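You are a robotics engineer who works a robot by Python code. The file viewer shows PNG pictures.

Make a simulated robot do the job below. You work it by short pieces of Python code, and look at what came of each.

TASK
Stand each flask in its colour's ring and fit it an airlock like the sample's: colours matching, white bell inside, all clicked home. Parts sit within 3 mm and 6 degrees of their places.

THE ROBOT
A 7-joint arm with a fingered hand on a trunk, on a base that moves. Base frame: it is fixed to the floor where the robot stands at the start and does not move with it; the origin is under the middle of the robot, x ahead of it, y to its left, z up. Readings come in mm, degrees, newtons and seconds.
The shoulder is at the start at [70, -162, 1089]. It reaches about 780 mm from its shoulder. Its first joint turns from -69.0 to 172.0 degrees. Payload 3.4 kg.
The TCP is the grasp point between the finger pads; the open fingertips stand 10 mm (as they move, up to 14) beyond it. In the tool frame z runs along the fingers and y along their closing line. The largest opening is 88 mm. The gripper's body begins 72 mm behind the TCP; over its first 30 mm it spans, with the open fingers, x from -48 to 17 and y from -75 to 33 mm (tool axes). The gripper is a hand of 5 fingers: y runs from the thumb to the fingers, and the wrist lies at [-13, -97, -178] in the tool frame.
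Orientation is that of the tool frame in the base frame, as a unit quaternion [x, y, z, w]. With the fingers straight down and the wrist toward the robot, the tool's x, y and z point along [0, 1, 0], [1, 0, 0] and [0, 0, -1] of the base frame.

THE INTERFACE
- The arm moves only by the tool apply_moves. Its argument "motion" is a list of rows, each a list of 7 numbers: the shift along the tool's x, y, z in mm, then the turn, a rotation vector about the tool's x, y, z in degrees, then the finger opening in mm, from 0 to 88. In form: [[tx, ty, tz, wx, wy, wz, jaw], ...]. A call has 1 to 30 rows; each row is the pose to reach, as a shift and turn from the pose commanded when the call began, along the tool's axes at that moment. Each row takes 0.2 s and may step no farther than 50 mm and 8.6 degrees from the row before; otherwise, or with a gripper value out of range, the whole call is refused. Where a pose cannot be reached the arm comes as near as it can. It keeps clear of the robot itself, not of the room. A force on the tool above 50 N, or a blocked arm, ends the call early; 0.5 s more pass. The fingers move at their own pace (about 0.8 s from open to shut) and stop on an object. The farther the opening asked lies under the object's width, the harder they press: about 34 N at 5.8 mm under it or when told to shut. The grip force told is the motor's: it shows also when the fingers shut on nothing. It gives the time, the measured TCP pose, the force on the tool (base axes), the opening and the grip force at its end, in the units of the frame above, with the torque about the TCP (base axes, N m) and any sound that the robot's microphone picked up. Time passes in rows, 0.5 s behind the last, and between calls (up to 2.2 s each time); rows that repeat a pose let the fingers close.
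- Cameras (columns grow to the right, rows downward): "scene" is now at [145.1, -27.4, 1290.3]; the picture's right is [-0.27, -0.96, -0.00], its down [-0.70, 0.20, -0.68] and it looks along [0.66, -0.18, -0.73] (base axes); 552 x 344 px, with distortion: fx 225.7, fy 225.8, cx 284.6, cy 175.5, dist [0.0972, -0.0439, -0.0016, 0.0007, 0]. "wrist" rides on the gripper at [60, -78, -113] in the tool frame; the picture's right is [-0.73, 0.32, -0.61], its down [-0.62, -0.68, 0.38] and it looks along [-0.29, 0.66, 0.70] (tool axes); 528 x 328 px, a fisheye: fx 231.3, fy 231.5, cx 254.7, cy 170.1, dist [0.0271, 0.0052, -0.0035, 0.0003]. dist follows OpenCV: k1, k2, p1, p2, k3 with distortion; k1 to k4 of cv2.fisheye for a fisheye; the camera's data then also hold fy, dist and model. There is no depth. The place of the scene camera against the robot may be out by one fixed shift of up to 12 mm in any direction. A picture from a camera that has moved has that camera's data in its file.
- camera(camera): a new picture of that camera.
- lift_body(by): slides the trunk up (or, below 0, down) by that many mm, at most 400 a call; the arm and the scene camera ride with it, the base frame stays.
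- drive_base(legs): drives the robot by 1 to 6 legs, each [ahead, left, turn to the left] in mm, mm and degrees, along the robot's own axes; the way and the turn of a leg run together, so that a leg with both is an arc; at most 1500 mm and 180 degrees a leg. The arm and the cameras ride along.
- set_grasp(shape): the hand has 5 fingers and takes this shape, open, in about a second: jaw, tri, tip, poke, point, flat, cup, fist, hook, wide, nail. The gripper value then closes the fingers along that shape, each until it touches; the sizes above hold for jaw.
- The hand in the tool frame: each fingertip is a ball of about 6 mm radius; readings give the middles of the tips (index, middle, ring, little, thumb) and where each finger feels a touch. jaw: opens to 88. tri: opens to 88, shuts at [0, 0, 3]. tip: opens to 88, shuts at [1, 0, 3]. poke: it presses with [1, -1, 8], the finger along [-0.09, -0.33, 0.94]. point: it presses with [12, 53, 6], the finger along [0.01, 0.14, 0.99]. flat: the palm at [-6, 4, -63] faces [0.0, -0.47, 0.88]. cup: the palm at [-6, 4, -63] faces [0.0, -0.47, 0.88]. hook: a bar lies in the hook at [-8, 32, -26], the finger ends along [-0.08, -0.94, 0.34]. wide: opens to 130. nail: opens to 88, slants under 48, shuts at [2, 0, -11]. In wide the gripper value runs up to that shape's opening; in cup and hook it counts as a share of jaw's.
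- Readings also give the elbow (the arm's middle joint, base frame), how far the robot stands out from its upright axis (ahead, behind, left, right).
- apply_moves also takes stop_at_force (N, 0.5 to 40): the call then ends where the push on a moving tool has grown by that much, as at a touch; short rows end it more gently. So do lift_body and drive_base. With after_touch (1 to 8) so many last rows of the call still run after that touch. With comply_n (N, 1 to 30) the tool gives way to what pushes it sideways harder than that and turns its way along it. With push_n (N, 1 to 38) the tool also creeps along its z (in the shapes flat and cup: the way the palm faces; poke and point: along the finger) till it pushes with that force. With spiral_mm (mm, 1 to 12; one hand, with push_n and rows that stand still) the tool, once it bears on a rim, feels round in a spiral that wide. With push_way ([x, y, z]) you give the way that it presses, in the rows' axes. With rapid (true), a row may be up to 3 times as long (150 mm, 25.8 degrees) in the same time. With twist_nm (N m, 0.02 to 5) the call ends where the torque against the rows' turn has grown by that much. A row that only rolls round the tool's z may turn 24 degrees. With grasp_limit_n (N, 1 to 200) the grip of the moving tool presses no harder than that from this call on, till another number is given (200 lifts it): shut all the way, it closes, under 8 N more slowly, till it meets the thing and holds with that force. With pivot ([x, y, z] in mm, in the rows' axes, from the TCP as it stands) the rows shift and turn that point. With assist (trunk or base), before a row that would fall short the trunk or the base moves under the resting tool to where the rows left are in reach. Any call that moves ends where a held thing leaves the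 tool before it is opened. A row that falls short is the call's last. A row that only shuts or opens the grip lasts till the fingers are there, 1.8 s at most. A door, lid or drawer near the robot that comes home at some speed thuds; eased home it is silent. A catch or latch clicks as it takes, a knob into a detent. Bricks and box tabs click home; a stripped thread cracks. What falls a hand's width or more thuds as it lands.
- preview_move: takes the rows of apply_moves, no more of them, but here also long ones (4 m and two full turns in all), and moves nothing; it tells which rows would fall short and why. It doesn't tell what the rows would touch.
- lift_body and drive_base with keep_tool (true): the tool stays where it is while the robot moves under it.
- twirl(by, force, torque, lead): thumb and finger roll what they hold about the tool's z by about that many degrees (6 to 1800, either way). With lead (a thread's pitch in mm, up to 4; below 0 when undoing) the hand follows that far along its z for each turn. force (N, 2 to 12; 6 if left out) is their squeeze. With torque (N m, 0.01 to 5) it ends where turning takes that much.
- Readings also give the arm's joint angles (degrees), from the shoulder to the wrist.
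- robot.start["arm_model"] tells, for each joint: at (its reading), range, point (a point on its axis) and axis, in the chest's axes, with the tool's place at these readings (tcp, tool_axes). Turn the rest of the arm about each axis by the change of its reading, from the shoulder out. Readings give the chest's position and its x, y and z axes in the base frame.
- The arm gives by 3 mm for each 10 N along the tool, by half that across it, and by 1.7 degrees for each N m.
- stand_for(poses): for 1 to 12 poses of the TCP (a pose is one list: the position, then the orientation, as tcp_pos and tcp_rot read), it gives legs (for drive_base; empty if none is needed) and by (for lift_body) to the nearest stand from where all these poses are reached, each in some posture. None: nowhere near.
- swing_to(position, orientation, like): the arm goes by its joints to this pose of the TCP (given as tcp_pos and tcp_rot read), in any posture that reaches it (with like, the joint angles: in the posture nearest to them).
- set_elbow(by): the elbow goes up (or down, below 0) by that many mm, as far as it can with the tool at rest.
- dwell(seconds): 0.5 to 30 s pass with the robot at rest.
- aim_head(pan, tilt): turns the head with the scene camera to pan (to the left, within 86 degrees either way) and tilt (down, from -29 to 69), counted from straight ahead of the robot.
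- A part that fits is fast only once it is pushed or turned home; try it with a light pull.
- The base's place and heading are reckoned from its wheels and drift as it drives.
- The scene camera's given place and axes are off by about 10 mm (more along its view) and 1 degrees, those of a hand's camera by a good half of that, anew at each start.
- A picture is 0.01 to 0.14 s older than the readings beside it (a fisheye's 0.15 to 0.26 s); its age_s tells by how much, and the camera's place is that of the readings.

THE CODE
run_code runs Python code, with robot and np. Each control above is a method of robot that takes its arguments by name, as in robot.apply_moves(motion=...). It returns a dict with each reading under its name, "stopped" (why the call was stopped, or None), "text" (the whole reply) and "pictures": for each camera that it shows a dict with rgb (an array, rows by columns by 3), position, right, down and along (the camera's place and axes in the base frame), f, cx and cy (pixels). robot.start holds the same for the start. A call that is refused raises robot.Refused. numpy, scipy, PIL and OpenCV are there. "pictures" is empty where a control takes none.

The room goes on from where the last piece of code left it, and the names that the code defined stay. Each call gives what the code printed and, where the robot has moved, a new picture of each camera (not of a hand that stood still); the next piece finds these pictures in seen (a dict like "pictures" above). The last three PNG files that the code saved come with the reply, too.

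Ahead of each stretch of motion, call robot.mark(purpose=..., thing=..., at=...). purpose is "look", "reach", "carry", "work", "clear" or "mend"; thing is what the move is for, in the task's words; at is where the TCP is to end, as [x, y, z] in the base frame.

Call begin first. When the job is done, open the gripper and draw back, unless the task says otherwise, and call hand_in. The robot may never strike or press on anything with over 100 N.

Request:
begin()

```text
The code runs in /workdir/runs/start0.
clock: 0.0
tcp_pos: [333.6, 101.6, 1075.7]
tcp_rot: [0.707, 0.707, 0.0, -0.001]
contact_force: [0.2, -0.5, 0.6]
moment: [0.0, -0.04, 0.05]
finger_gap: 87.5
gripper_force: 0.1
shape: jaw
fingertips: [[5.4, 49.2, 2.9], [-9.2, 49.6, 3.6], [-22.1, 50.4, -0.6], [-36.2, 47.8, -16.3], [0.1, -49.7, 1.3]]
joint angles: [139.6, 4.6, -95.3, 119.3, -81.0, 80.2, -66.7]
elbow: [272.7, -159.7, 1323.0]
trunk travel left (down, up): [-575.0, 365.0]
robot x, y, heading: [-2.8, 0.0, 0.0]
stands out: [398.0, 261.0, 261.0, 261.0]
chest position: [0.0, -1.6, 1097.2]
chest axes: [[1.0, 0.0, -0.0004], [0.0, 1.0, 0.0006], [0.0004, -0.0006, 1.0]]
head pan, tilt: [-15.7, 46.9]
at 0 s; pictures: scene, wrist
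```

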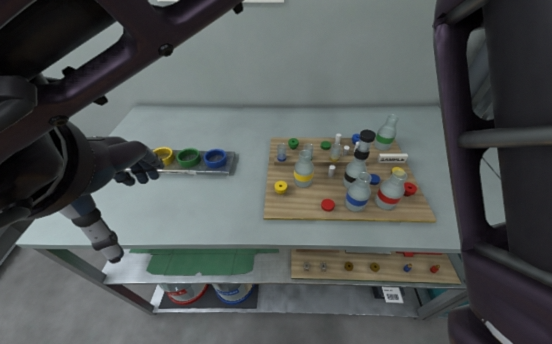

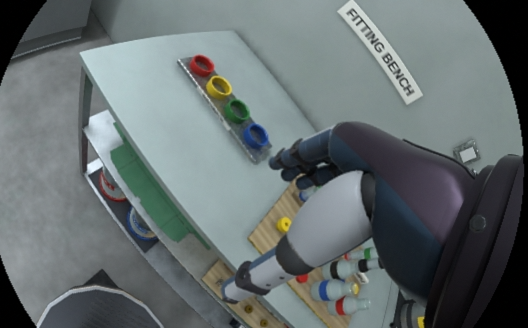

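```python
import cv2, json
from PIL import Image
s=robot.start
print(s.keys())
for k,v in s.items():
    if k!='pictures': print(k, v)
for n,p in s['pictures'].items():
    print(n,{k:(v if k!='rgb' else v.shape) for k,v in p.items()})
def crop(p,x0,y0,x1,y1,sc,name):
    im=p['rgb'][y0:y1,x0:x1]
    im=cv2.resize(im,None,fx=sc,fy=sc,interpolation=cv2.INTER_CUBIC)
    Image.fromarray(im).save(name)
crop(s['pictures']['scene'],255,105,445,230,7,'a.png')
crop(s['pictures']['scene'],0,0,552,344,3,'b.png')
crop(s['pictures']['wrist'],0,0,528,328,3,'c.png')
```

```text
dict_keys(['stopped', 'text', 'clock', 'tcp_pos', 'tcp_rot', 'contact_force', 'moment', 'finger_gap', 'gripper_force', 'shape', 'fingertips', 'joint angles', 'elbow', 'trunk travel left (down, up)', 'robot x, y, heading', 'stands out', 'chest position', 'chest axes', 'head pan, tilt', 'pictures', 'arm_model'])
stopped None
text clock: 0.0
tcp_pos: [333.6, 101.6, 1075.7]
tcp_rot: [0.707, 0.707, 0.0, -0.001]
contact_force: [0.2, -0.5, 0.6]
moment: [0.0, -0.04, 0.05]
finger_gap: 87.5
gripper_force: 0.1
shape: jaw
fingertips: [[5.4, 49.2, 2.9], [-9.2, 49.6, 3.6], [-22.1, 50.4, -0.6], [-36.2, 47.8, -16.3], [0.1, -49.7, 1.3]]
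joint angles: [139.6, 4.6, -95.3, 119.3, -81.0, 80.2, -66.7]
elbow: [272.7, -159.7, 1323.0]
trunk travel left (down, up): [-575.0, 365.0]
robot x, y, heading: [-2.8, 0.0, 0.0]
stands out: [398.0, 261.0, 261.0, 261.0]
chest position: [0.0, -1.6, 1097.2]
chest axes: [[1.0, 0.0, -0.0004], [0.0, 1.0, 0.0006], [0.0004, -0.0006, 1.0]]
head pan, tilt: [-15.7, 46.9]
clock 0.0
tcp_pos [333.6, 101.6, 1075.7]
tcp_rot [0.707, 0.707, 0.0, -0.001]
contact_force [0.2, -0.5, 0.6]
moment [0.0, -0.04, 0.05]
finger_gap 87.5
gripper_force 0.1
shape jaw
fingertips [[5.4, 49.2, 2.9], [-9.2, 49.6, 3.6], [-22.1, 50.4, -0.6], [-36.2, 47.8, -16.3], [0.1, -49.7, 1.3]]
joint angles [139.6, 4.6, -95.3, 119.3, -81.0, 80.2, -66.7]
elbow [272.7, -159.7, 1323.0]
trunk travel left (down, up) [-575.0, 365.0]
robot x, y, heading [-2.8, 0.0, 0.0]
stands out [398.0, 261.0, 261.0, 261.0]
chest position [0.0, -1.6, 1097.2]
chest axes [[1.0, 0.0, -0.0004], [0.0, 1.0, 0.0006], [0.0004, -0.0006, 1.0]]
head pan, tilt [-15.7, 46.9]
arm_model {'at': [139.56, 4.62, -95.33, 119.28, -81.02, 80.17, -66.72], 'range': [[-66.0, 170.0], [-23.0, 147.0], [-147.0, 147.0], [2.0, 144.0], [-164.0, 164.0], [-81.0, 81.0], [-172.0, 172.0]], 'point': [[69.6, -94.4, -8.9], [69.6, -161.0, -8.9], [129.4, -168.4, 61.5], [272.7, -157.4, 225.6], [273.0, -70.0, 213.5], [235.9, 90.7, 147.6], [269.0, 90.7, 103.7]], 'axis': [[0.0, -1.0, 0.0006], [0.7614, -0.0004, -0.6483], [0.6462, -0.08, 0.759], [-0.7532, 0.093, 0.6511], [-0.209, 0.9048, -0.371], [-0.7335, -0.3959, -0.5524], [0.6015, 0.0001, -0.7988]], 'slides': [False, False, False, False, False, False, False], 'tcp': [332.7, 103.3, -30.2], 'tool_axes': [[-0.0007, 1.0, -0.0004], [1.0, 0.0007, -0.0003], [-0.0003, -0.0004, -1.0]]}
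scene {'position': array([ 145.1,  -27.4, 1290.3]), 'right': array([-2.706e-01, -9.627e-01, -5.000e-04]), 'down': array([-0.7032,  0.198 , -0.6829]), 'along': array([ 0.6575, -0.1845, -0.7305]), 'f': 225.7, 'cx': 284.6, 'cy': 175.5, 'fy': 225.8, 'dist': array([ 0.0972, -0.0439, -0.0016,  0.0007,  0.    ]), 'model': 'radial', 'age_s': 0.051, 'rgb': (344, 552, 3)}
wrist {'position': array([ 256.5,  163.1, 1189.9]), 'right': array([ 0.3237, -0.7259,  0.607 ]), 'down': array([-0.6814, -0.6239, -0.3827]), 'along': array([ 0.6565, -0.2897, -0.6965]), 'f': 231.3, 'cx': 254.7, 'cy': 170.1, 'fy': 231.5, 'dist': array([ 0.0271,  0.0052, -0.0035,  0.0003]), 'model': 'fisheye', 'age_s': 0.182, 'rgb': (328, 528, 3)}
at 0 s; pictures: a.png, b.png, c.png
```

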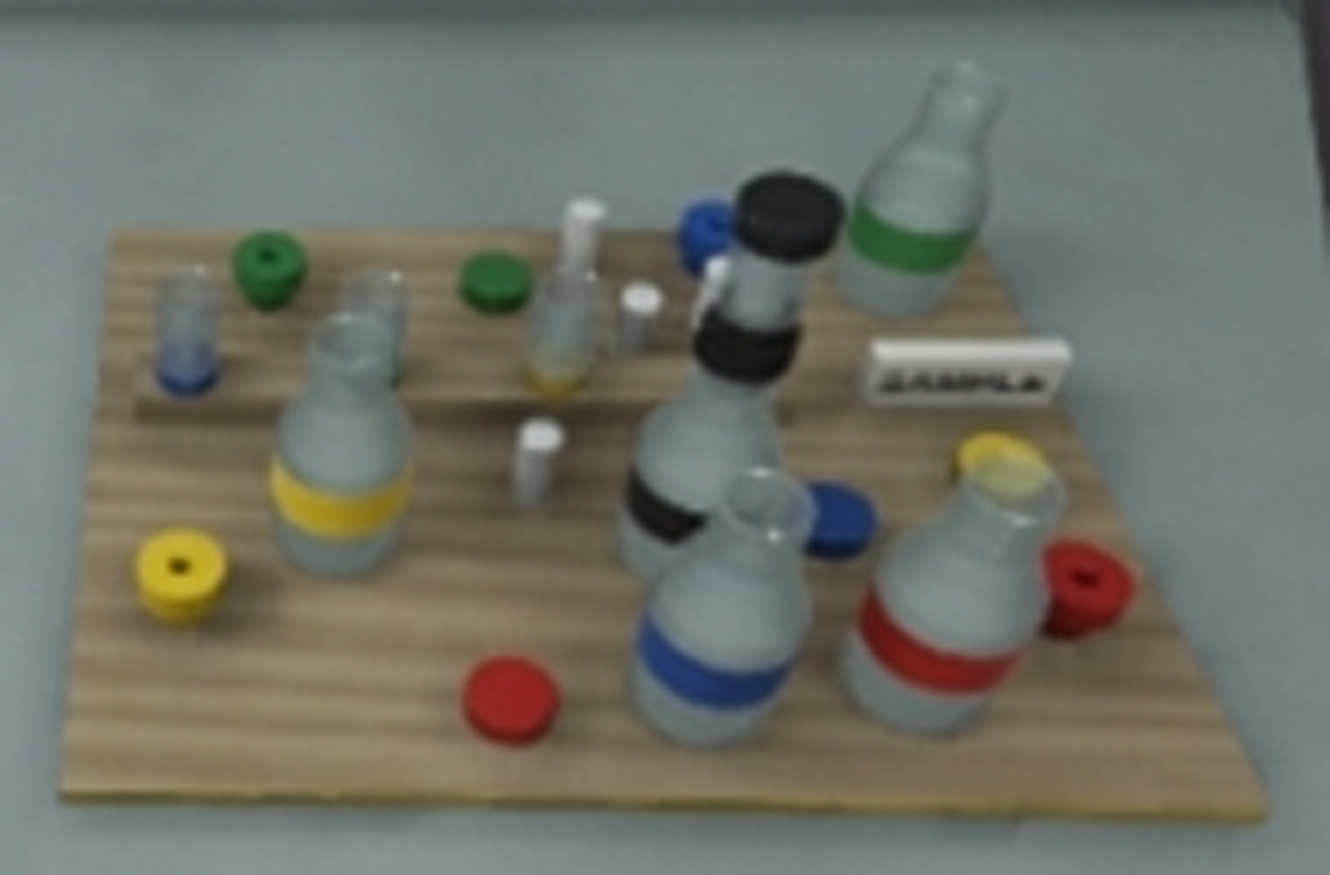

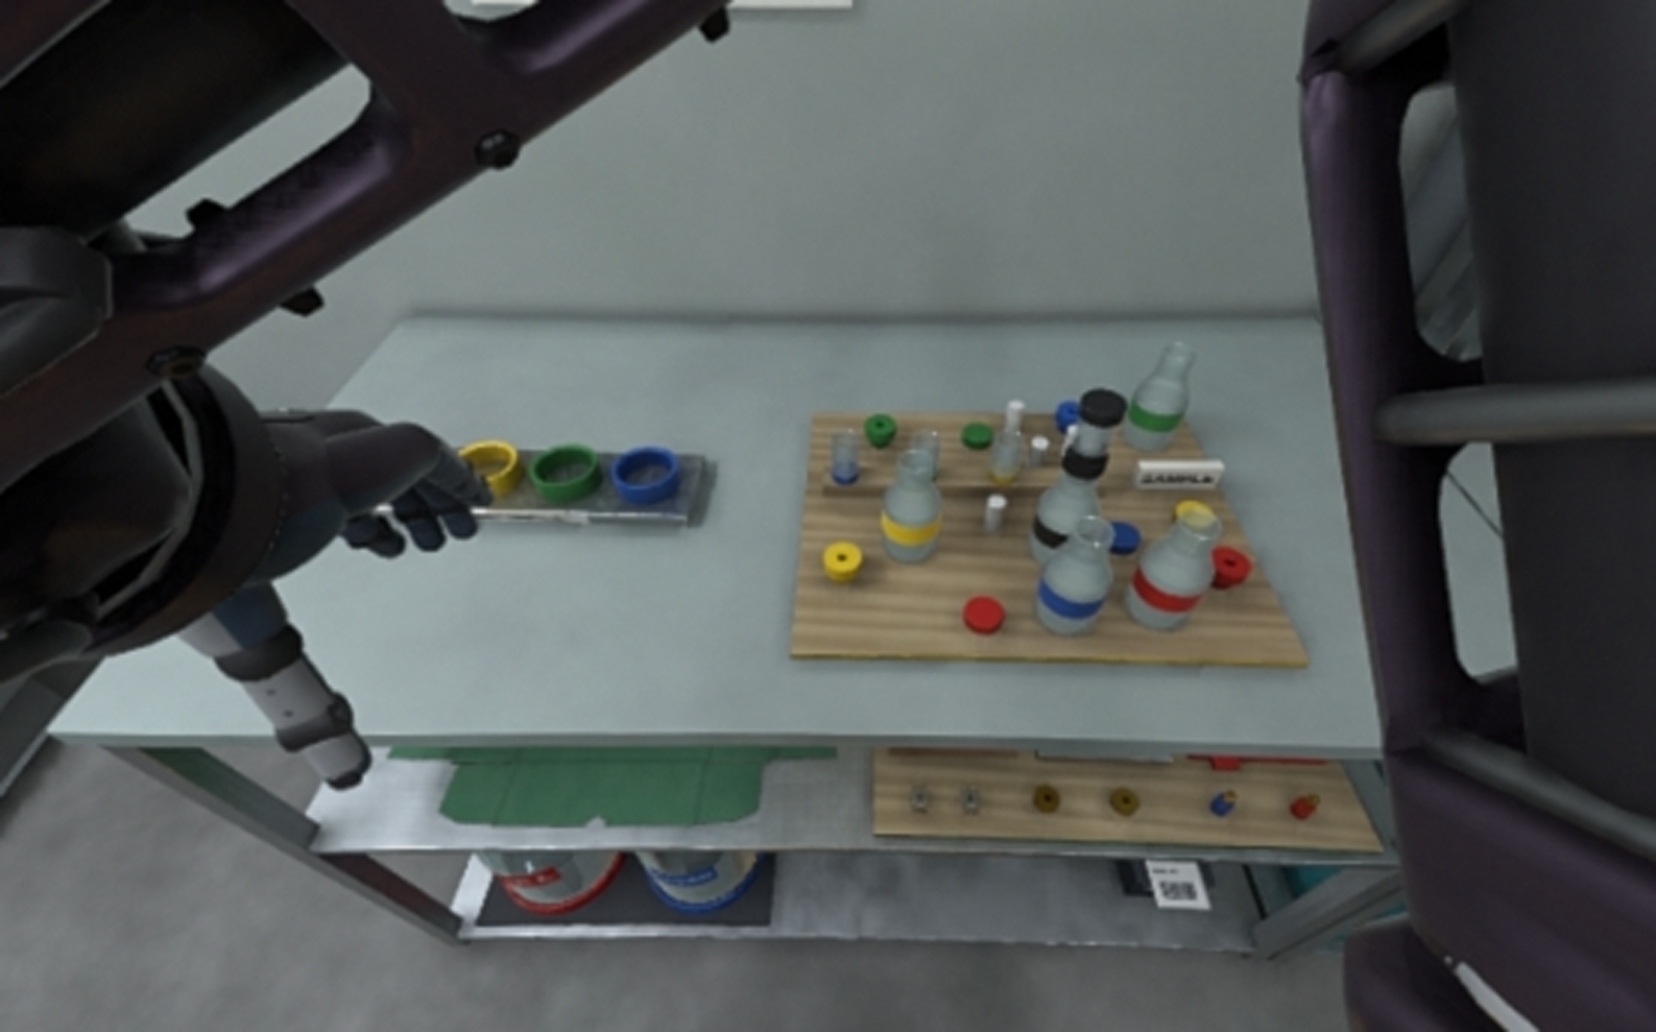

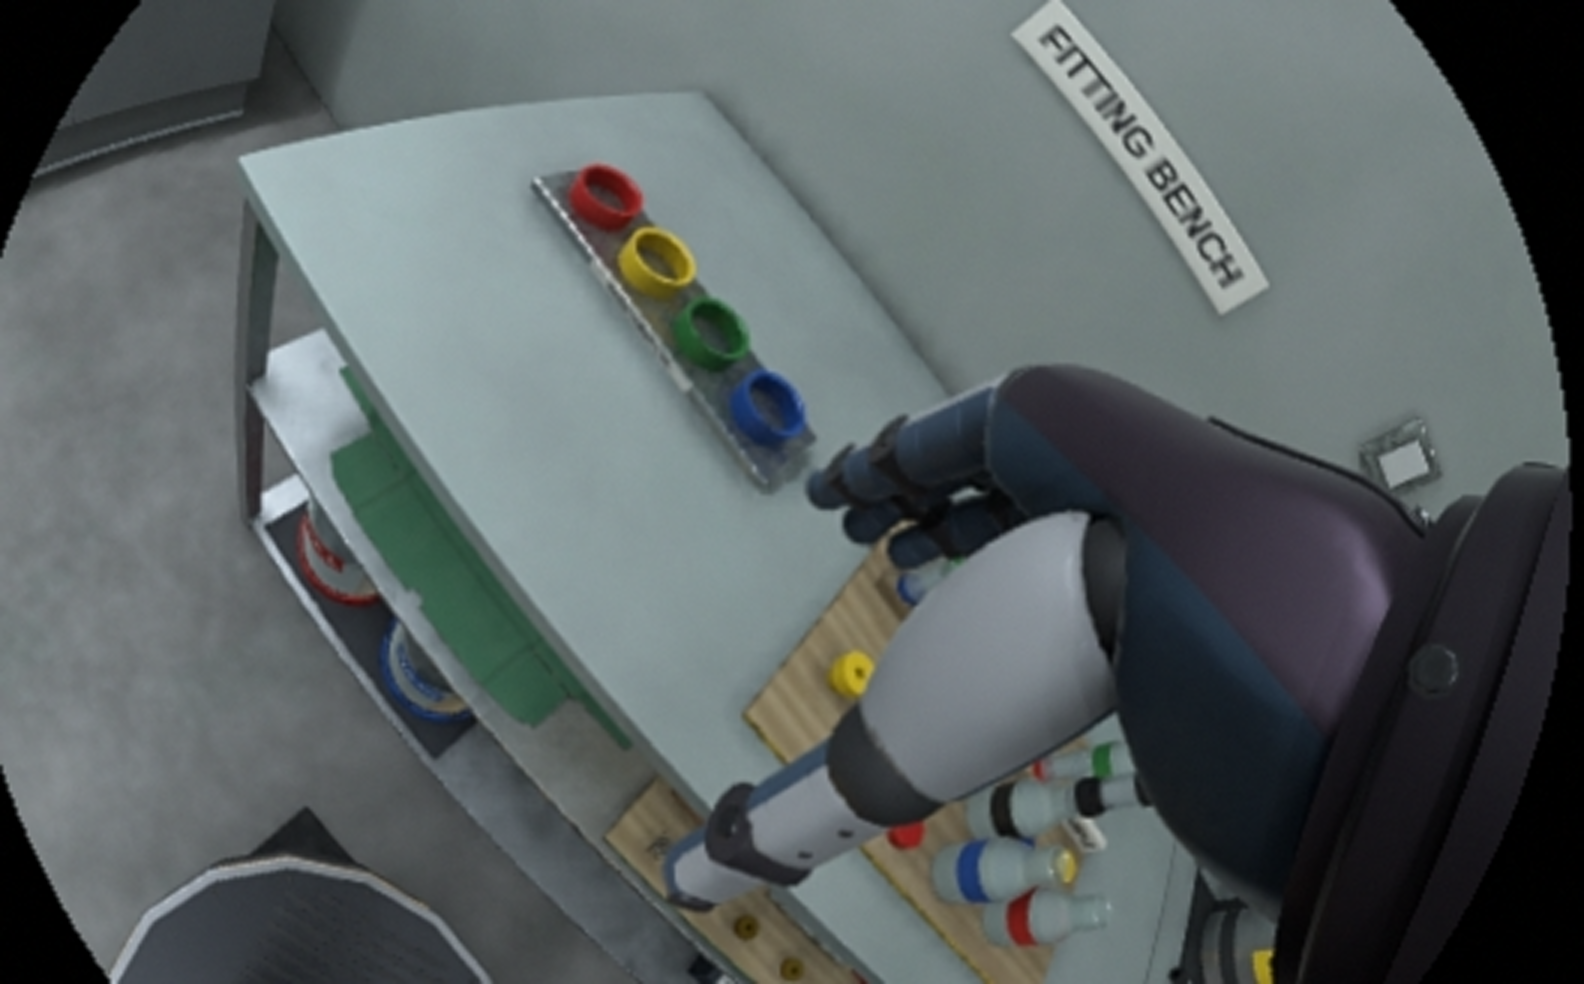

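```python
from scipy.spatial.transform import Rotation as Rot
np.set_printoptions(precision=2,suppress=True,linewidth=160)
def Kof(p): return np.array([[p['f'],0,p['cx']],[0,p['fy'],p['cy']],[0,0,1.]])
def Rof(p):
    R=np.array([p['right'],p['down'],p['along']],float)
    U,_,Vt=np.linalg.svd(R); return U@Vt
def ray(p,uv):
    uv=np.array(uv,float).reshape(-1,1,2)
    if p['model']=='fisheye':
        q=uv.reshape(-1,2); x=(q[:,0]-p['cx'])/p['f']; y=(q[:,1]-p['cy'])/p['fy']
        td=np.hypot(x,y); t=td.copy(); k=p['dist']
        for i in range(20):
            t=td/(1+k[0]*t**2+k[1]*t**4+k[2]*t**6+k[3]*t**8)
        d=np.c_[np.sin(t)*x/np.maximum(td,1e-9),np.sin(t)*y/np.maximum(td,1e-9),np.cos(t)]
    else:
        n=cv2.undistortPointsIter(uv,Kof(p),np.array(p['dist'],float),None,None,(3,100,1e-9)).reshape(-1,2)
        d=np.c_[n,np.ones(len(n))]; d/=np.linalg.norm(d,axis=1)[:,None]
    d=d@Rof(p)
    return d[0] if len(d)==1 else d
def proj(p,P):
    P=np.array(P,float).reshape(-1,3)
    c=(P-p['position'])@Rof(p).T
    if p['model']=='fisheye':
        r=np.hypot(c[:,0],c[:,1]); t=np.arctan2(r,c[:,2]); k=p['dist']
        td=t*(1+k[0]*t**2+k[1]*t**4+k[2]*t**6+k[3]*t**8)
        x=td*c[:,0]/np.maximum(r,1e-9); y=td*c[:,1]/np.maximum(r,1e-9)
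    else:
        a=c[:,0]/c[:,2]; b=c[:,1]/c[:,2]; r2=a*a+b*b; k1,k2,p1,p2,k3=p['dist']
        g=1+k1*r2+k2*r2**2+k3*r2**3
        x=a*g+2*p1*a*b+p2*(r2+2*a*a); y=b*g+p1*(r2+2*b*b)+2*p2*a*b
    o=np.c_[x*p['f']+p['cx'],y*p['fy']+p['cy']]
    return o[0] if len(o)==1 else o
def onz(p,uv,z):
    d=ray(p,uv); 
    if d.ndim==1: return p['position']+d*(z-p['position'][2])/d[2]
    return p['position']+d*((z-p['position'][2])/d[:,2])[:,None]
def tri(obs):
    A=np.zeros((3,3));b=np.zeros(3)
    for p,uv in obs:
        d=ray(p,uv);M=np.eye(3)-np.outer(d,d);A+=M;b+=M@p['position']
    X=np.linalg.solve(A,b)
    return X,[np.round(proj(p,X)-uv,1) for p,uv in obs]
S0=s['pictures']['scene'];W0=s['pictures']['wrist']
f3=lambda x,y:((x+.5)/3-.5,(y+.5)/3-.5)
for n,a,b in [('blue ring',(646,467),(770,404)),('green ring',(565,465),(712,329)),('board FL',(792,656),(745,714)),('ybung',(842,557),(858,674)),('table FL',(50,737),(240,158)),('table BL',(404,318),(702,94)),('redcap',(984,612),(908,832)),('red neck',(1198,525),(1107,910)),('blue neck',(1094,533),(1062,866))]:
    print(n,*tri([(S0,f3(*a)),(W0,f3(*b))]))
ims=[robot.camera(camera='scene')['pictures']['scene'] for i in range(6)]
print([float(np.abs(i['rgb'].astype(float)-ims[0]['rgb']).mean()) for i in ims],[i['position'] for i in ims])
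print(robot.camera(camera='scene')['text'])
```

```text
blue ring [732.63  40.24 797.85] [array([0.1, 0.4]), array([ 0.3, -0.4])]
green ring [761.5  122.78 794.53] [array([0.2, 0.6]), array([ 0.4, -0.5])]
board FL [474.68 -62.35 777.72] [array([-0. , -0.6]), array([-0.5,  0.5])]
ybung [ 545.89 -127.31  809.2 ] [array([-0. , -0.2]), array([-0.2,  0.2])]
table FL [582.1  528.98 753.94] [array([ 0.3, -0.9]), array([-0.7,  0.5])]
table BL [1151.26  334.87  779.44] [array([0.1, 0.2]), array([ 0.1, -0.2])]
redcap [ 457.4  -233.68  799.4 ] [array([0., 0.]), array([ 0., -0.])]
red neck [ 427.67 -379.24  906.69] [array([-0.4, -2. ]), array([-1.3,  1.4])]
blue neck [ 442.18 -301.68  903.89] [array([-0.3, -1.6]), array([-1.1,  1.2])]
[0.0, 0.7995906358836086, 0.8014636698123806, 0.8003753089540501, 0.7999241658240647, 0.8009194893832153] [array([ 145.1,  -27.4, 1290.3]), array([ 145.1,  -27.4, 1290.3]), array([ 145.1,  -27.4, 1290.3]), array([ 145.1,  -27.4, 1290.3]), array([ 145.1,  -27.4, 1290.3]), array([ 145.1,  -27.4, 1290.3])]
taken
at 0 s; pictures: none, as the robot has not moved
```

```python
import time
f7=lambda x,y:(255+(x+.5)/7-.5,105+(y+.5)/7-.5)
ZT=770
e=[onz(S0,f3(*q),ZT) for q in [(50,737),(700,740),(1380,748),(404,318),(1316,319)]]
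print(np.array(e))
d=e[0]-e[2];ang=np.degrees(np.arctan2(-d[0],d[1]));print(ang)
c_,s_=np.cos(np.radians(ang)),np.sin(np.radians(ang))
tob=lambda P:np.array([P[0]*c_+P[1]*s_,-P[0]*s_+P[1]*c_,P[2]])
print([tob(x) for x in e])
items={'fl_y':((353,343),900),'fl_b':((766,502),900),'fl_r':((1012,492),900),'fl_g':((966,88),900),'sample':((790,203),975),
'bu_y':((181,566),808),'bu_g':((269,256),808),'bu_b':((713,225),808),'bu_r':((1086,578),808),
'cap_r':((511,692),792),'cap_g':((497,277),792),'cap_b':((833,513),792),'cap_y':((1000,462),792),
'be1':((586,210),812),'be2':((641,298),812),'be3':((540,435),812),'tu_b':((188,283),850),'tu_g':((378,287),850),'tu_y':((568,287),850),'sign':((970,350),810)}
for k,(q,z) in items.items(): P=onz(S0,f7(*q),z); print(k,P,tob(P))
for k,q in {'red':(607,190),'yel':(657,258),'grn':(712,329),'blu':(770,404)}.items(): P=onz(W0,f3(*q),797);print(k,P,tob(P))
AM=s['arm_model']
q0=np.array(AM['at']);rng=np.array(AM['range']);JP=np.array(AM['point']);JA=np.array(AM['axis']);JA/=np.linalg.norm(JA,axis=1)[:,None]
T0=np.array(AM['tcp']);R0=np.array(AM['tool_axes']).T
def fk(q,full=False):
    R=np.eye(3);t=np.zeros(3);pts=[];axs=[]
    for i in range(7):
        p=R@JP[i]+t;a=R@JA[i];pts.append(p);axs.append(a)
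        Ri=Rot.from_rotvec(a*np.radians(q[i]-q0[i])).as_matrix()
        R=Ri@R;t=Ri@(t-p)+p
    if full: return R@T0+t,R@R0,np.array(pts),np.array(axs)
    return R@T0+t,R@R0
print(fk(q0))
for q in [[0,0,0,2,0,0,0],[0,0,0,90,0,0,0],[90,0,0,2,0,0,0],[0,90,0,2,0,0,0]]:
    p,R,pts,ax=fk(np.array(q,float),True);print(q,p,pts[3],pts[5],R[:,2])
```

```text
[[ 566.55  511.91  770.  ]
 [ 421.5    24.79  770.  ]
 [ 275.61 -488.55  770.  ]
 [1171.7   342.34  770.  ]
 [ 821.29 -885.42  770.  ]]
-16.214719862338978
[array([401.07, 649.75, 770.  ]), array([397.81, 141.5 , 770.  ]), array([ 401.07, -392.16,  770.  ]), array([1029.5,  655.9,  770. ]), array([1035.86, -620.86,  770.  ])]
fl_y [ 557.03 -198.03  900.  ] [590.17 -34.61 900.  ]
fl_b [ 443.68 -303.4   900.  ] [ 510.75 -167.44  900.  ]
fl_r [ 426.06 -382.22  900.  ] [ 515.84 -248.04  900.  ]
fl_g [ 639.69 -504.56  900.  ] [ 755.13 -305.86  900.  ]
sample [ 503.11 -323.06  975.  ] [ 573.31 -169.72  975.  ]
bu_y [ 545.63 -127.58  808.  ] [559.55  29.86 808.  ]
bu_g [ 725.23 -219.88  808.  ] [757.78  -8.62 808.  ]
bu_b [ 687.51 -435.59  808.  ] [ 781.8  -226.28  808.  ]
bu_r [ 444.77 -465.11  808.  ] [ 556.95 -322.41  808.  ]
cap_r [ 462.9  -236.86  792.  ] [510.63 -98.18 792.  ]
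cap_g [ 697.71 -329.3   792.  ] [ 761.92 -121.38  792.  ]
cap_b [ 513.1  -403.18  792.  ] [ 605.28 -243.87  792.  ]
cap_y [ 520.61 -486.17  792.  ] [ 635.66 -321.45  792.  ]
be1 [ 711.41 -378.91  812.  ] [ 788.92 -165.19  812.  ]
be2 [ 642.71 -374.92  812.  ] [ 721.83 -180.53  812.  ]
be3 [ 571.95 -293.72  812.  ] [ 631.22 -122.33  812.  ]
tu_b [ 666.48 -163.69  850.  ] [685.67  28.93 850.  ]
tu_g [ 641.33 -242.27  850.  ] [683.47 -53.55 850.  ]
tu_y [ 618.59 -320.74  850.  ] [ 683.55 -135.25  850.  ]
sign [ 571.32 -498.14  810.  ] [ 687.69 -318.8   810.  ]
red [808.72 286.18 797.  ] [696.64 500.62 797.  ]
yel [779.8  204.41 797.  ] [691.7  414.03 797.  ]
grn [755.37 123.13 797.  ] [690.95 329.16 797.  ]
blu [731.51  40.28 797.  ] [691.16 242.94 797.  ]
(array([332.7, 103.3, -30.2]), array([[-0.,  1., -0.],
       [ 1.,  0., -0.],
       [-0., -0., -1.]]))
[0, 0, 0, 2, 0, 0, 0] [  56.57 -148.67 -780.89] [  98.35 -161.07 -317.75] [  79.11 -161.21 -579.7 ] [-0.57 -0.   -0.82]
[0, 0, 0, 90, 0, 0, 0] [ 559.75 -148.47 -375.67] [  98.35 -161.07 -317.75] [ 359.47 -161.09 -346.12] [ 0.8 -0.  -0.6]
[90, 0, 0, 2, 0, 0, 0] [ 841.63 -148.22  -21.9 ] [ 378.49 -160.87   19.89] [ 640.44 -160.86    0.65] [ 0.82 -0.   -0.57]
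[0, 90, 0, 2, 0, 0, 0] [  56.22 -933.06  -21.16] [  98.21 -469.93   -8.74] [  78.85 -731.88   -8.61] [-0.57 -0.82  0.  ]
at 0 s; pictures: none, as the robot has not moved
```

```python
from scipy.optimize import least_squares
def Rdown(yaw):  # yaw of tool y in base
    a=np.radians(yaw);y=np.array([np.cos(a),np.sin(a),0]);z=np.array([0,0,-1.]);return np.c_[np.cross(y,z),y,z]
print(Rdown(0))
def ik(P,R,qi,w=0.02):
    def f(q):
        p,Rr=fk(q)
        return np.r_[p-P,Rot.from_matrix(Rr@R.T).as_rotvec()*300,w*(q-qi)]
    r=least_squares(f,np.clip(qi,rng[:,0]+3.1,rng[:,1]-3.1),bounds=(rng[:,0]+3,rng[:,1]-3),max_nfev=40)
    return r.x,np.linalg.norm(r.fun[:6])
Wt=R0.T@(JP[5]-T0);print('wrist in tool',Wt)
SH=JP[1].copy()
tg={'ring_r lo':(695,501,890),'ring_r hi':(695,501,1010),'ring_b':(691,243,890),'fl_g':(755,-306,890),'bu_b':(782,-226,800),'cap_y':(636,-321,785),'bu_r':(557,-322,800),'be1':(789,-165,805),'tu_r':(684,-217,840),'bu_y':(560,30,800),'cap_r':(511,-98,785)}
def Rz(a): return Rot.from_euler('z',a,degrees=True).as_matrix()
def reach(ub,vb,h,zc,P,yaw):
    Rb=Rz(h);Pc=Rb.T@(np.array(P,float)-[ub,vb,zc]);R=Rdown(yaw-h)
    return np.linalg.norm(Pc+R@Wt-SH),Pc,R
for h in [0,20,35,50]:
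  for vs in [40,70,100]:
    sh=Rz(h)@SH;ub=110;vb=vs-sh[1]
    print(h,vs,'vb',round(vb),'us',round(ub+sh[0]),{k:round(min(reach(ub,vb,h,1070,P,y)[0] for y in range(-90,91,10))) for k,P in tg.items()})
```

```text
[[-0.  1.  0.]
 [ 1.  0.  0.]
 [ 0.  0. -1.]]
wrist in tool [ -12.6   -96.86 -177.77]
0 40 vb 201 us 180 {'ring_r lo': 594, 'ring_r hi': 607, 'ring_b': 453, 'fl_g': 574, 'bu_b': 567, 'cap_y': 494, 'bu_r': 433, 'be1': 551, 'tu_r': 471, 'bu_y': 295, 'cap_r': 279}
0 70 vb 231 us 180 {'ring_r lo': 574, 'ring_r hi': 588, 'ring_b': 442, 'fl_g': 590, 'bu_b': 580, 'cap_y': 513, 'bu_r': 454, 'be1': 561, 'tu_r': 485, 'bu_y': 297, 'cap_r': 291}
0 100 vb 261 us 180 {'ring_r lo': 555, 'ring_r hi': 570, 'ring_b': 433, 'fl_g': 607, 'bu_b': 593, 'cap_y': 532, 'bu_r': 476, 'be1': 572, 'tu_r': 500, 'bu_y': 301, 'cap_r': 305}
20 40 vb 167 us 230 {'ring_r lo': 557, 'ring_r hi': 571, 'ring_b': 406, 'fl_g': 531, 'bu_b': 522, 'cap_y': 456, 'bu_r': 399, 'be1': 504, 'tu_r': 426, 'bu_y': 247, 'cap_r': 237}
20 70 vb 197 us 230 {'ring_r lo': 536, 'ring_r hi': 551, 'ring_b': 395, 'fl_g': 548, 'bu_b': 535, 'cap_y': 476, 'bu_r': 421, 'be1': 514, 'tu_r': 441, 'bu_y': 249, 'cap_r': 250}
20 100 vb 227 us 230 {'ring_r lo': 516, 'ring_r hi': 532, 'ring_b': 385, 'fl_g': 566, 'bu_b': 549, 'cap_y': 497, 'bu_r': 444, 'be1': 527, 'tu_r': 458, 'bu_y': 253, 'cap_r': 265}
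35 40 vb 132 us 259 {'ring_r lo': 537, 'ring_r hi': 551, 'ring_b': 379, 'fl_g': 507, 'bu_b': 496, 'cap_y': 435, 'bu_r': 380, 'be1': 477, 'tu_r': 401, 'bu_y': 220, 'cap_r': 214}
35 70 vb 162 us 259 {'ring_r lo': 515, 'ring_r hi': 531, 'ring_b': 368, 'fl_g': 525, 'bu_b': 510, 'cap_y': 456, 'bu_r': 403, 'be1': 488, 'tu_r': 417, 'bu_y': 222, 'cap_r': 227}
35 100 vb 192 us 259 {'ring_r lo': 495, 'ring_r hi': 511, 'ring_b': 357, 'fl_g': 543, 'bu_b': 525, 'cap_y': 478, 'bu_r': 427, 'be1': 501, 'tu_r': 435, 'bu_y': 227, 'cap_r': 244}
50 40 vb 90 us 278 {'ring_r lo': 524, 'ring_r hi': 539, 'ring_b': 363, 'fl_g': 492, 'bu_b': 480, 'cap_y': 422, 'bu_r': 369, 'be1': 460, 'tu_r': 385, 'bu_y': 202, 'cap_r': 199}
50 70 vb 120 us 278 {'ring_r lo': 502, 'ring_r hi': 518, 'ring_b': 351, 'fl_g': 510, 'bu_b': 494, 'cap_y': 444, 'bu_r': 392, 'be1': 471, 'tu_r': 402, 'bu_y': 205, 'cap_r': 214}
50 100 vb 150 us 278 {'ring_r lo': 481, 'ring_r hi': 497, 'ring_b': 339, 'fl_g': 529, 'bu_b': 509, 'cap_y': 466, 'bu_r': 417, 'be1': 485, 'tu_r': 420, 'bu_y': 210, 'cap_r': 230}
at 0 s; pictures: none, as the robot has not moved
```

```python
S0avg=dict(ims[0]);S0avg['rgb']=np.mean([i['rgb'] for i in ims],0).round().astype(np.uint8)
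robot.mark(purpose='reach',thing='stand in reach of the flasks and the rings',at=[470,315,1076])
r=robot.drive_base(legs=[[166,145,10]])
print(r['text'])
```

```text
clock: 2.4
tcp_pos: [464.8, 320.8, 1076.1]
tcp_rot: [0.643, 0.766, -0.001, 0.003]
contact_force: [-0.7, -1.0, 0.1]
moment: [0.0, 0.02, -0.01]
finger_gap: 87.7
gripper_force: 0.1
shape: jaw
fingertips: [[5.4, 49.2, 2.9], [-9.2, 49.6, 3.6], [-22.1, 50.4, -0.6], [-36.2, 47.8, -16.3], [0.1, -49.7, 1.3]]
joint angles: [143.0, 6.2, -92.1, 123.2, -78.2, 81.4, -63.9]
elbow: [435.6, 37.6, 1336.2]
trunk travel left (down, up): [-575.0, 365.0]
robot x, y, heading: [152.9, 156.5, 10.1]
stands out: [399.0, 260.0, 264.0, 261.0]
chest position: [175.8, 174.7, 1091.6]
chest axes: [[0.9846, 0.1733, -0.0235], [-0.1736, 0.9848, -0.0112], [0.0212, 0.0151, 0.9997]]
head pan, tilt: [-15.7, 46.9]
at 2 s; pictures: scene, wrist
```

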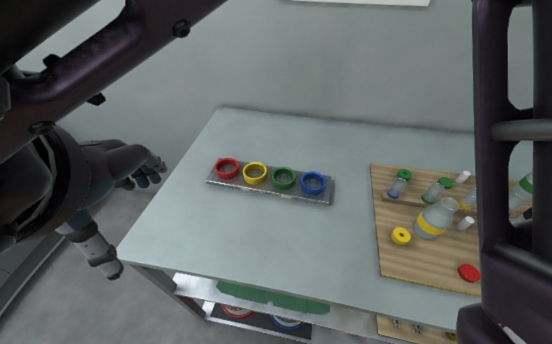

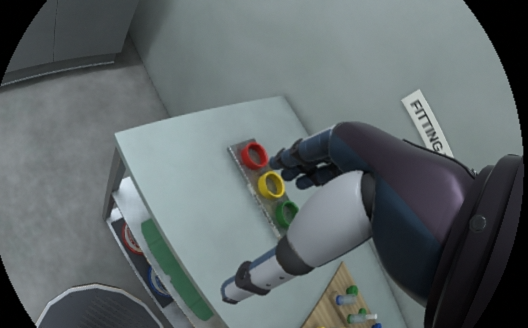

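```python
LOG={}
def snap(name,cam,n=4):
    rs=[robot.camera(camera=cam) for i in range(n)]
    ps=[x['pictures'][cam] for x in rs]
    p=dict(ps[-1]);p['rgb']=np.mean([i['rgb'] for i in ps],0).round().astype(np.uint8)
    p['cam']=cam;LOG[name]=p
    return p,rs
S0avg['cam']='scene';LOG['S0']=S0avg;W0=dict(W0);W0['cam']='wrist';LOG['W0']=W0
p,rs=snap('S1','scene');print(rs[-1].keys());print({k:v for k,v in p.items() if k!='rgb'})
print({k:v for k,v in seen['scene'].items() if k!='rgb'})
p,rs=snap('W1','wrist');print({k:v for k,v in p.items() if k!='rgb'})
print({k:v for k,v in seen['wrist'].items() if k!='rgb'})
crop(LOG['S1'],195,140,345,215,8,'a.png')
crop(LOG['S1'],360,150,552,300,7,'b.png')
crop(LOG['W1'],200,110,400,328,5,'c.png')
print(robot.preview_move(motion=[[0,0,1,0,0,0,88]]))
```

```text
dict_keys(['stopped', 'text', 'taken', 'pictures'])
{'position': array([ 327.5,  176.9, 1280.9]), 'right': array([-0.1 , -0.99,  0.02]), 'down': array([-0.74,  0.06, -0.67]), 'along': array([ 0.66, -0.08, -0.74]), 'f': 225.7, 'cx': 284.6, 'cy': 175.5, 'fy': 225.8, 'dist': array([ 0.1 , -0.04, -0.  ,  0.  ,  0.  ]), 'model': 'radial', 'age_s': 0.033, 'cam': 'scene'}
{'position': array([ 327.5,  176.9, 1280.9]), 'right': array([-0.1 , -0.99,  0.02]), 'down': array([-0.74,  0.06, -0.67]), 'along': array([ 0.66, -0.08, -0.74]), 'f': 225.7, 'cx': 284.6, 'cy': 175.5, 'fy': 225.8, 'dist': array([ 0.1 , -0.04, -0.  ,  0.  ,  0.  ]), 'model': 'radial', 'age_s': 0.033}
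{'position': array([ 379.3,  366. , 1187.8]), 'right': array([ 0.44, -0.66,  0.61]), 'down': array([-0.56, -0.73, -0.38]), 'along': array([ 0.7 , -0.17, -0.69]), 'f': 231.3, 'cx': 254.7, 'cy': 170.1, 'fy': 231.5, 'dist': array([ 0.03,  0.01, -0.  ,  0.  ]), 'model': 'fisheye', 'age_s': 0.198, 'cam': 'wrist'}
{'position': array([ 379.3,  366. , 1187.8]), 'right': array([ 0.44, -0.66,  0.61]), 'down': array([-0.56, -0.73, -0.38]), 'along': array([ 0.7 , -0.17, -0.69]), 'f': 231.3, 'cx': 254.7, 'cy': 170.1, 'fy': 231.5, 'dist': array([ 0.03,  0.01, -0.  ,  0.  ]), 'model': 'fisheye', 'age_s': 0.198}
{'stopped': None, 'text': 'every row is in reach\nfingertips at the last pose, as now bent (base frame): [[512.0, 329.0, 1071.0], [516.0, 316.0, 1070.0], [518.0, 302.0, 1073.0], [518.0, 289.0, 1089.0], [416.0, 307.0, 1072.0]]', 'every row is in reach': '', 'fingertips at the last pose, as now bent (base frame)': [[512.0, 329.0, 1071.0], [516.0, 316.0, 1070.0], [518.0, 302.0, 1073.0], [518.0, 289.0, 1089.0], [416.0, 307.0, 1072.0]], 'pictures': {}}
at 2 s; pictures: scene, wrist, a.png, b.png, c.png
```

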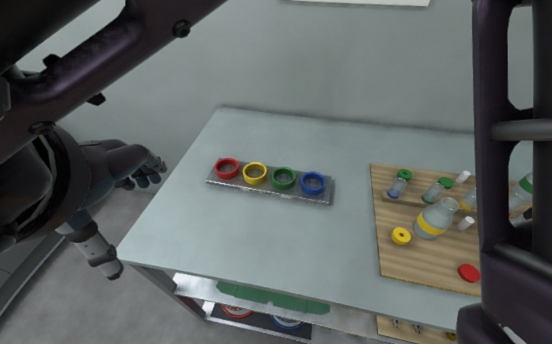

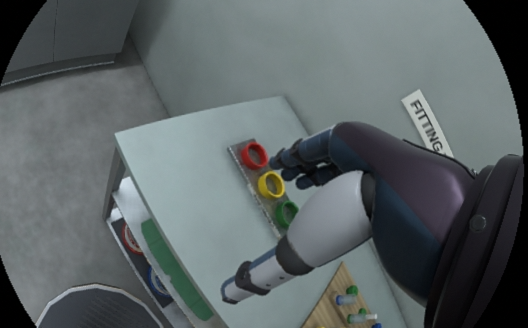

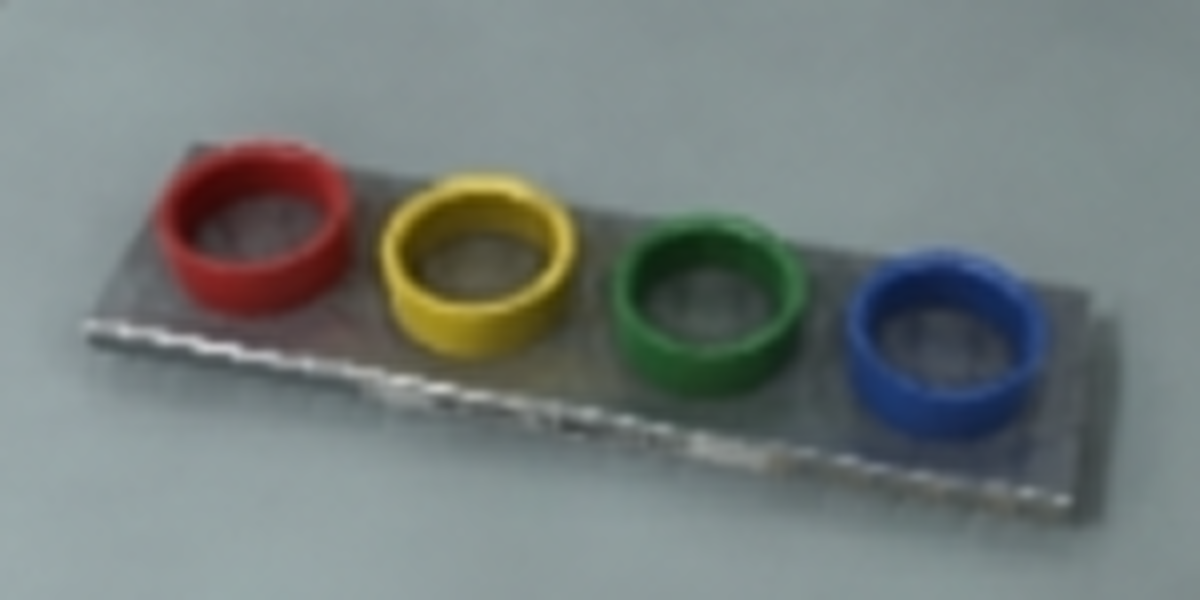

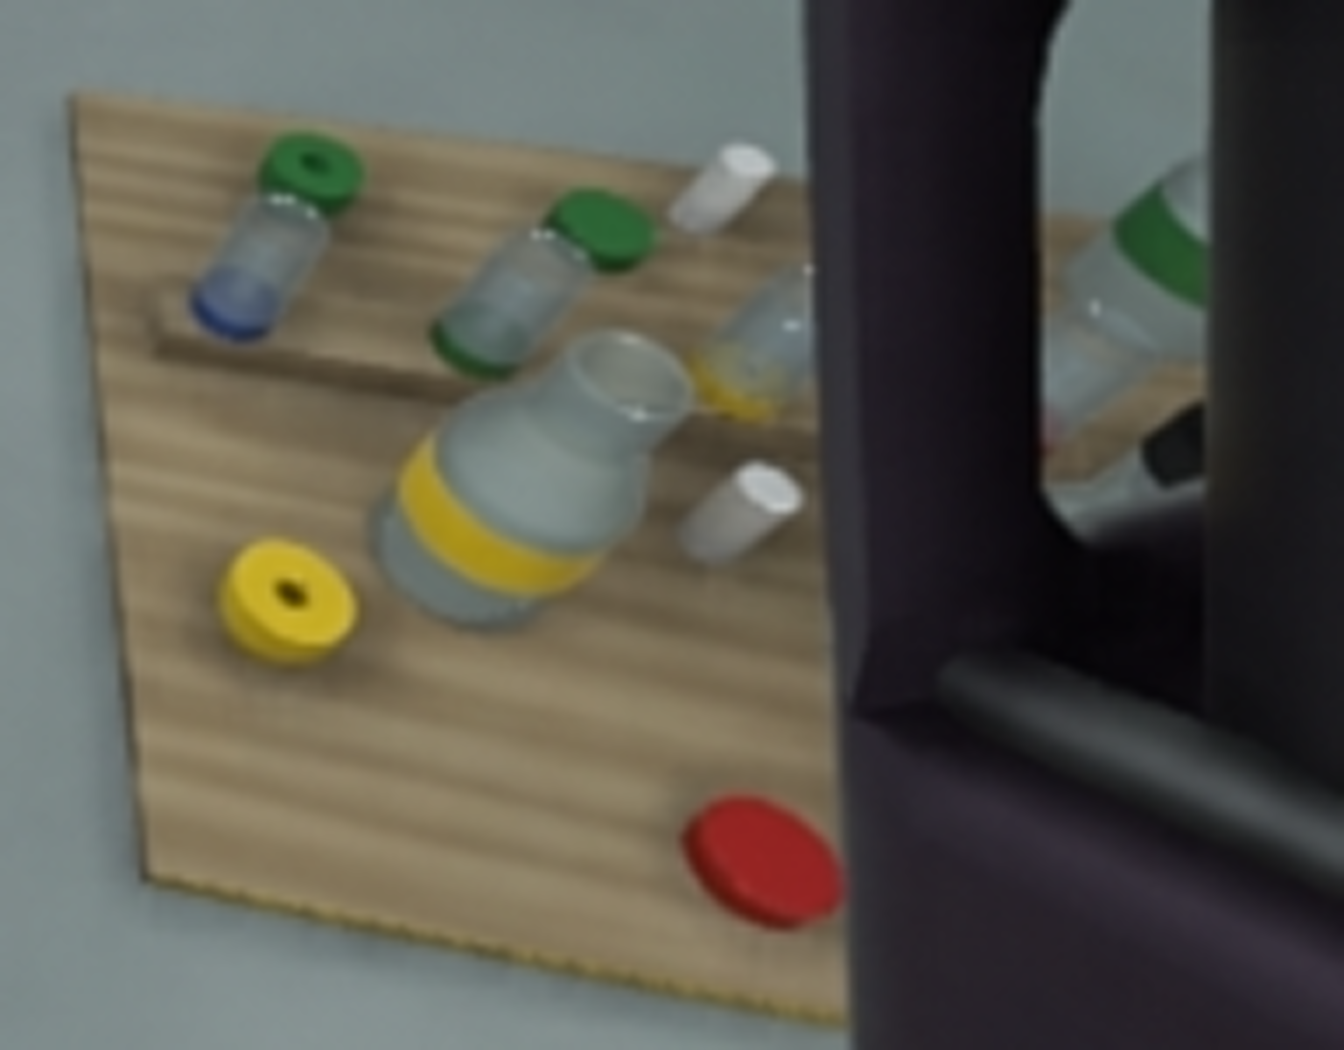

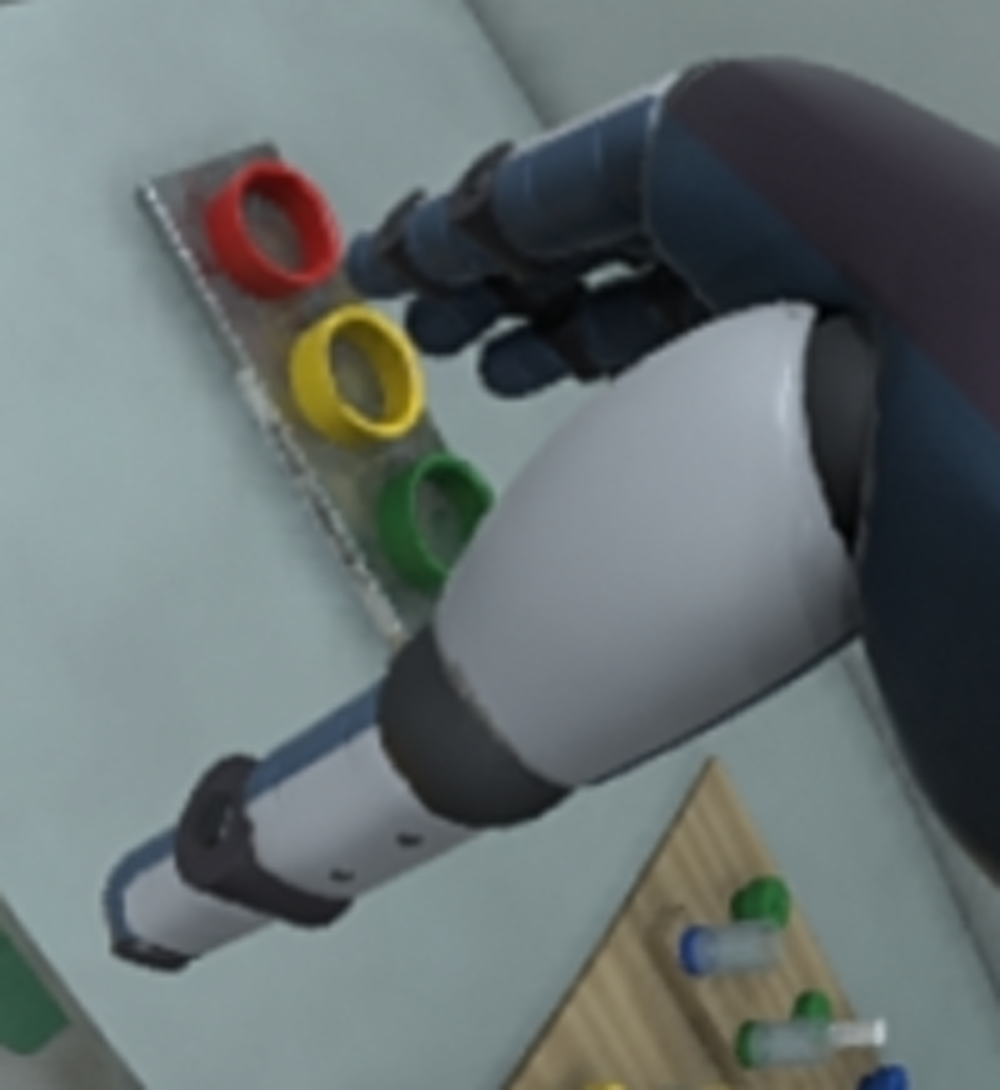

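```python
LAST=r
def cv(x0,y0,sc): return lambda x,y:(x0+(x+.5)/sc-.5,y0+(y+.5)/sc-.5)
OBS=[]  # (picture, landmark, uv, sigma)
def add(pic,f,d,sig=0.6):
    for k,q in d.items(): OBS.append((pic,k,np.array(f(*q)),sig))
add('S0',f7,{'bu_y':(181,566),'bu_g':(269,256),'cap_r':(511,692),'cap_g':(497,277),'fl_y':(353,343),'be1':(586,210),'be3':(540,435),'bFL':(60,792),'bBL':(110,230),'fl_b':(766,502),'fl_r':(1012,492)})
add('S0',f3,{'ring_b':(646,467),'ring_g':(565,465),'tFL':(50,737),'tBL':(404,318)},0.8)
add('W0',f3,{'ring_b':(770,404),'ring_g':(712,329),'ring_y':(657,258),'ring_r':(608,193),'bFL':(745,714),'bu_y':(858,674),'tFL':(240,158),'tBL':(702,94),'cap_r':(908,832),'fl_r':(1107,910),'fl_b':(1062,866)},1.0)
add('S1',cv(195,140,8),{'ring_r':(257,208),'ring_y':(481,243),'ring_g':(711,286),'ring_b':(946,325)})
add('S1',cv(360,150,7),{'bu_y':(291,594),'bu_g':(314,163),'cap_r':(769,855),'cap_g':(605,222),'fl_y':(630,375),'be1':(748,161),'be3':(769,488),'bFL':(145,877),'bBL':(72,95)})
add('S1',lambda x,y:(x,y),{'tFL':(116,249),'tBL':(218,108)},1.2)
add('W1',cv(200,110,5),{'ring_r':(287,222),'ring_y':(370,370),'bBL':(714,758),'bu_g':(772,902),'be1':(880,1030)},0.8)
add('W1',lambda x,y:(x,y),{'tFL':(115,133),'tBL':(283,96)},1.2)
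PRE={'S0','W0'}
CAL={'wrist':np.zeros(6),'scene':np.zeros(6),'odo':np.zeros(3)}
def corr(p,cal=None,pre=False,extra=None):
    cal=cal or CAL
    c=cal[p['cam']];R=Rof(p);pos=np.array(p['position'],float)+R.T@c[:3]
    R=Rot.from_rotvec(np.radians(c[3:6])).as_matrix()@R
    if extra is not None:
        pos=pos+extra[:3];R=R@Rot.from_rotvec(np.radians(extra[3:6])).as_matrix().T
    if pre:
        o=cal['odo'];Q=Rz(o[2]);pos=Q@pos+[o[0],o[1],0];R=R@Q.T
    q=dict(p);q.update(position=pos,right=R[0],down=R[1],along=R[2]);return q
def C(name): return corr(LOG[name],pre=name in PRE)
LM={}
def BA(verbose=True):
    names=sorted({o[1] for o in OBS if sum(1 for x in OBS if x[1]==o[1])>1})
    obs=[o for o in OBS if o[1] in names]
    X0=np.array([tri([(C(o[0]),o[2]) for o in obs if o[1]==n])[0] for n in names])
    x0=np.r_[CAL['wrist'],CAL['scene'],CAL['odo'],X0.ravel()]
    pics=sorted({o[0] for o in obs})
    grp={pn:([names.index(o[1]) for o in obs if o[0]==pn],np.array([o[2] for o in obs if o[0]==pn]),np.array([o[3] for o in obs if o[0]==pn])) for pn in pics}
    def f(x):
        cal={'wrist':x[:6],'scene':x[6:12],'odo':x[12:15]};X=x[15:].reshape(-1,3);res=[]
        for pn in pics:
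            i,uv,sg=grp[pn];res.append(((proj(corr(LOG[pn],cal,pn in PRE),X[i])-uv)/sg[:,None]).ravel())
        res+= [x[:3]/3.5,x[3:6]/0.4,x[6:9]/8,x[9:12]/0.7,x[12:14]/4,x[14:15]/0.3]
        return np.concatenate(res)
    r=least_squares(f,x0,loss='soft_l1',f_scale=2)
    CAL.update(wrist=r.x[:6],scene=r.x[6:12],odo=r.x[12:15])
    for n,X in zip(names,r.x[15:].reshape(-1,3)): LM[n]=X
    if verbose:
        print(CAL,'rms',np.sqrt(np.mean(r.fun**2)))
        for n in names: print(n,LM[n],tob(LM[n]),[ (o[0],np.round(proj(C(o[0]),LM[n])-o[2],1).tolist()) for o in obs if o[1]==n])
BA()
def cmd_pose(n=8):
    ft=np.array(LAST['fingertips']);rs=np.random.RandomState(1);A=[];B=[]
    for i in range(n):
        d=rs.uniform(-1,1,3)*[15,15,15]
        o=robot.preview_move(motion=[list(map(float,d))+[0,0,0,40]])
        if 'every row is in reach' not in o['text']: continue
        A.append(ft+d);B.append(o['fingertips at the last pose, as now bent (base frame)'])
    A=np.vstack(A);B=np.vstack(B)
    Rr,_=Rot.align_vectors(B-B.mean(0),A-A.mean(0));Rr=Rr.as_matrix()
    t=B.mean(0)-Rr@A.mean(0)
    return t,Rr,np.std(A@Rr.T+t-B)
t0=time.time();t,Rr,e=cmd_pose(12);print(t,Rot.from_matrix(Rr@Rdown(0).T).as_rotvec(degrees=True),e,time.time()-t0)
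```

```text
{'wrist': array([-1.28, -0.24,  0.45, -0.08, -0.  , -0.19]), 'scene': array([ 4.11, -3.66, -3.76,  0.04, -0.19,  0.3 ]), 'odo': array([ 1.54,  0.69, -0.1 ])} rms 0.6926739404015242
bBL [ 828.16 -169.16  762.42] [842.45  68.82 762.42] [('S0', [-0.0, 0.2]), ('S1', [0.0, -0.3]), ('W1', [-0.0, 0.1])]
bFL [484.57 -67.73 763.97] [484.21  70.27 763.97] [('S0', [-0.3, 0.6]), ('W0', [-0.3, 0.1]), ('S1', [0.4, -0.5])]
be1 [ 726.75 -395.76  805.41] [ 808.36 -177.08  805.41] [('S0', [0.2, -0.3]), ('S1', [-0.3, 0.0]), ('W1', [0.0, 0.5])]
be3 [ 579.44 -305.13  808.51] [ 641.6  -131.19  808.51] [('S0', [-0.0, 0.0]), ('S1', [0.0, -0.0])]
bu_g [ 751.37 -235.67  790.98] [787.29 -16.49 790.98] [('S0', [0.1, -0.1]), ('S1', [-0.2, 0.1]), ('W1', [0.2, 0.0])]
bu_y [ 559.86 -137.5   793.74] [575.98  24.3  793.74] [('S0', [-0.1, 0.3]), ('W0', [0.1, -0.1]), ('S1', [0.1, -0.2])]
cap_g [ 719.62 -348.3   778.87] [ 788.25 -133.5   778.87] [('S0', [0.1, -0.4]), ('S1', [-0.1, 0.3])]
cap_r [ 471.48 -249.91  781.12] [ 522.5  -108.31  781.12] [('S0', [0.1, 0.4]), ('W0', [0.6, -1.3]), ('S1', [0.1, 0.1])]
fl_b [ 452.92 -318.18  893.55] [ 523.75 -179.05  893.55] [('S0', [-0.0, -0.0]), ('W0', [-0.1, 0.1])]
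fl_r [ 436.48 -400.92  893.36] [ 531.07 -263.09  893.36] [('S0', [-0.0, -0.5]), ('W0', [-1.0, 1.1])]
fl_y [ 579.99 -213.74  883.59] [616.6  -43.28 883.59] [('S0', [0.0, -0.2]), ('S1', [-0.0, 0.1])]
ring_b [750.14  36.51 784.98] [710.11 244.52 784.98] [('S0', [-0.0, 0.7]), ('W0', [0.5, -0.3]), ('S1', [0.0, -0.1])]
ring_g [776.94 120.99 783.95] [712.25 333.13 783.95] [('S0', [-0.0, 0.7]), ('W0', [0.7, -0.1]), ('S1', [-0.1, -0.1])]
ring_r [829.51 289.81 784.84] [715.59 509.91 784.84] [('W0', [-0.2, -0.8]), ('S1', [0.3, -0.2]), ('W1', [-0.4, 0.3])]
ring_y [802.76 205.63 785.21] [713.4  421.61 785.21] [('W0', [0.8, -0.5]), ('S1', [0.1, 0.2]), ('W1', [-0.2, -0.1])]
tBL [1224.41  354.21  744.84] [1076.8   682.02  744.84] [('S0', [0.0, -0.3]), ('W0', [-1.5, -0.5]), ('S1', [1.2, -1.0]), ('W1', [-0.3, 0.9])]
tFL [601.71 546.54 731.7 ] [425.16 692.82 731.7 ] [('S0', [0.4, -1.4]), ('W0', [-0.5, 1.3]), ('S1', [-2.9, 4.9]), ('W1', [2.1, -0.7])]
[ 464.76  315.75 1074.21] [ 0.42 -0.13 10.05] 0.467018910820808 2.1464221477508545
at 2 s; pictures: scene, wrist
```

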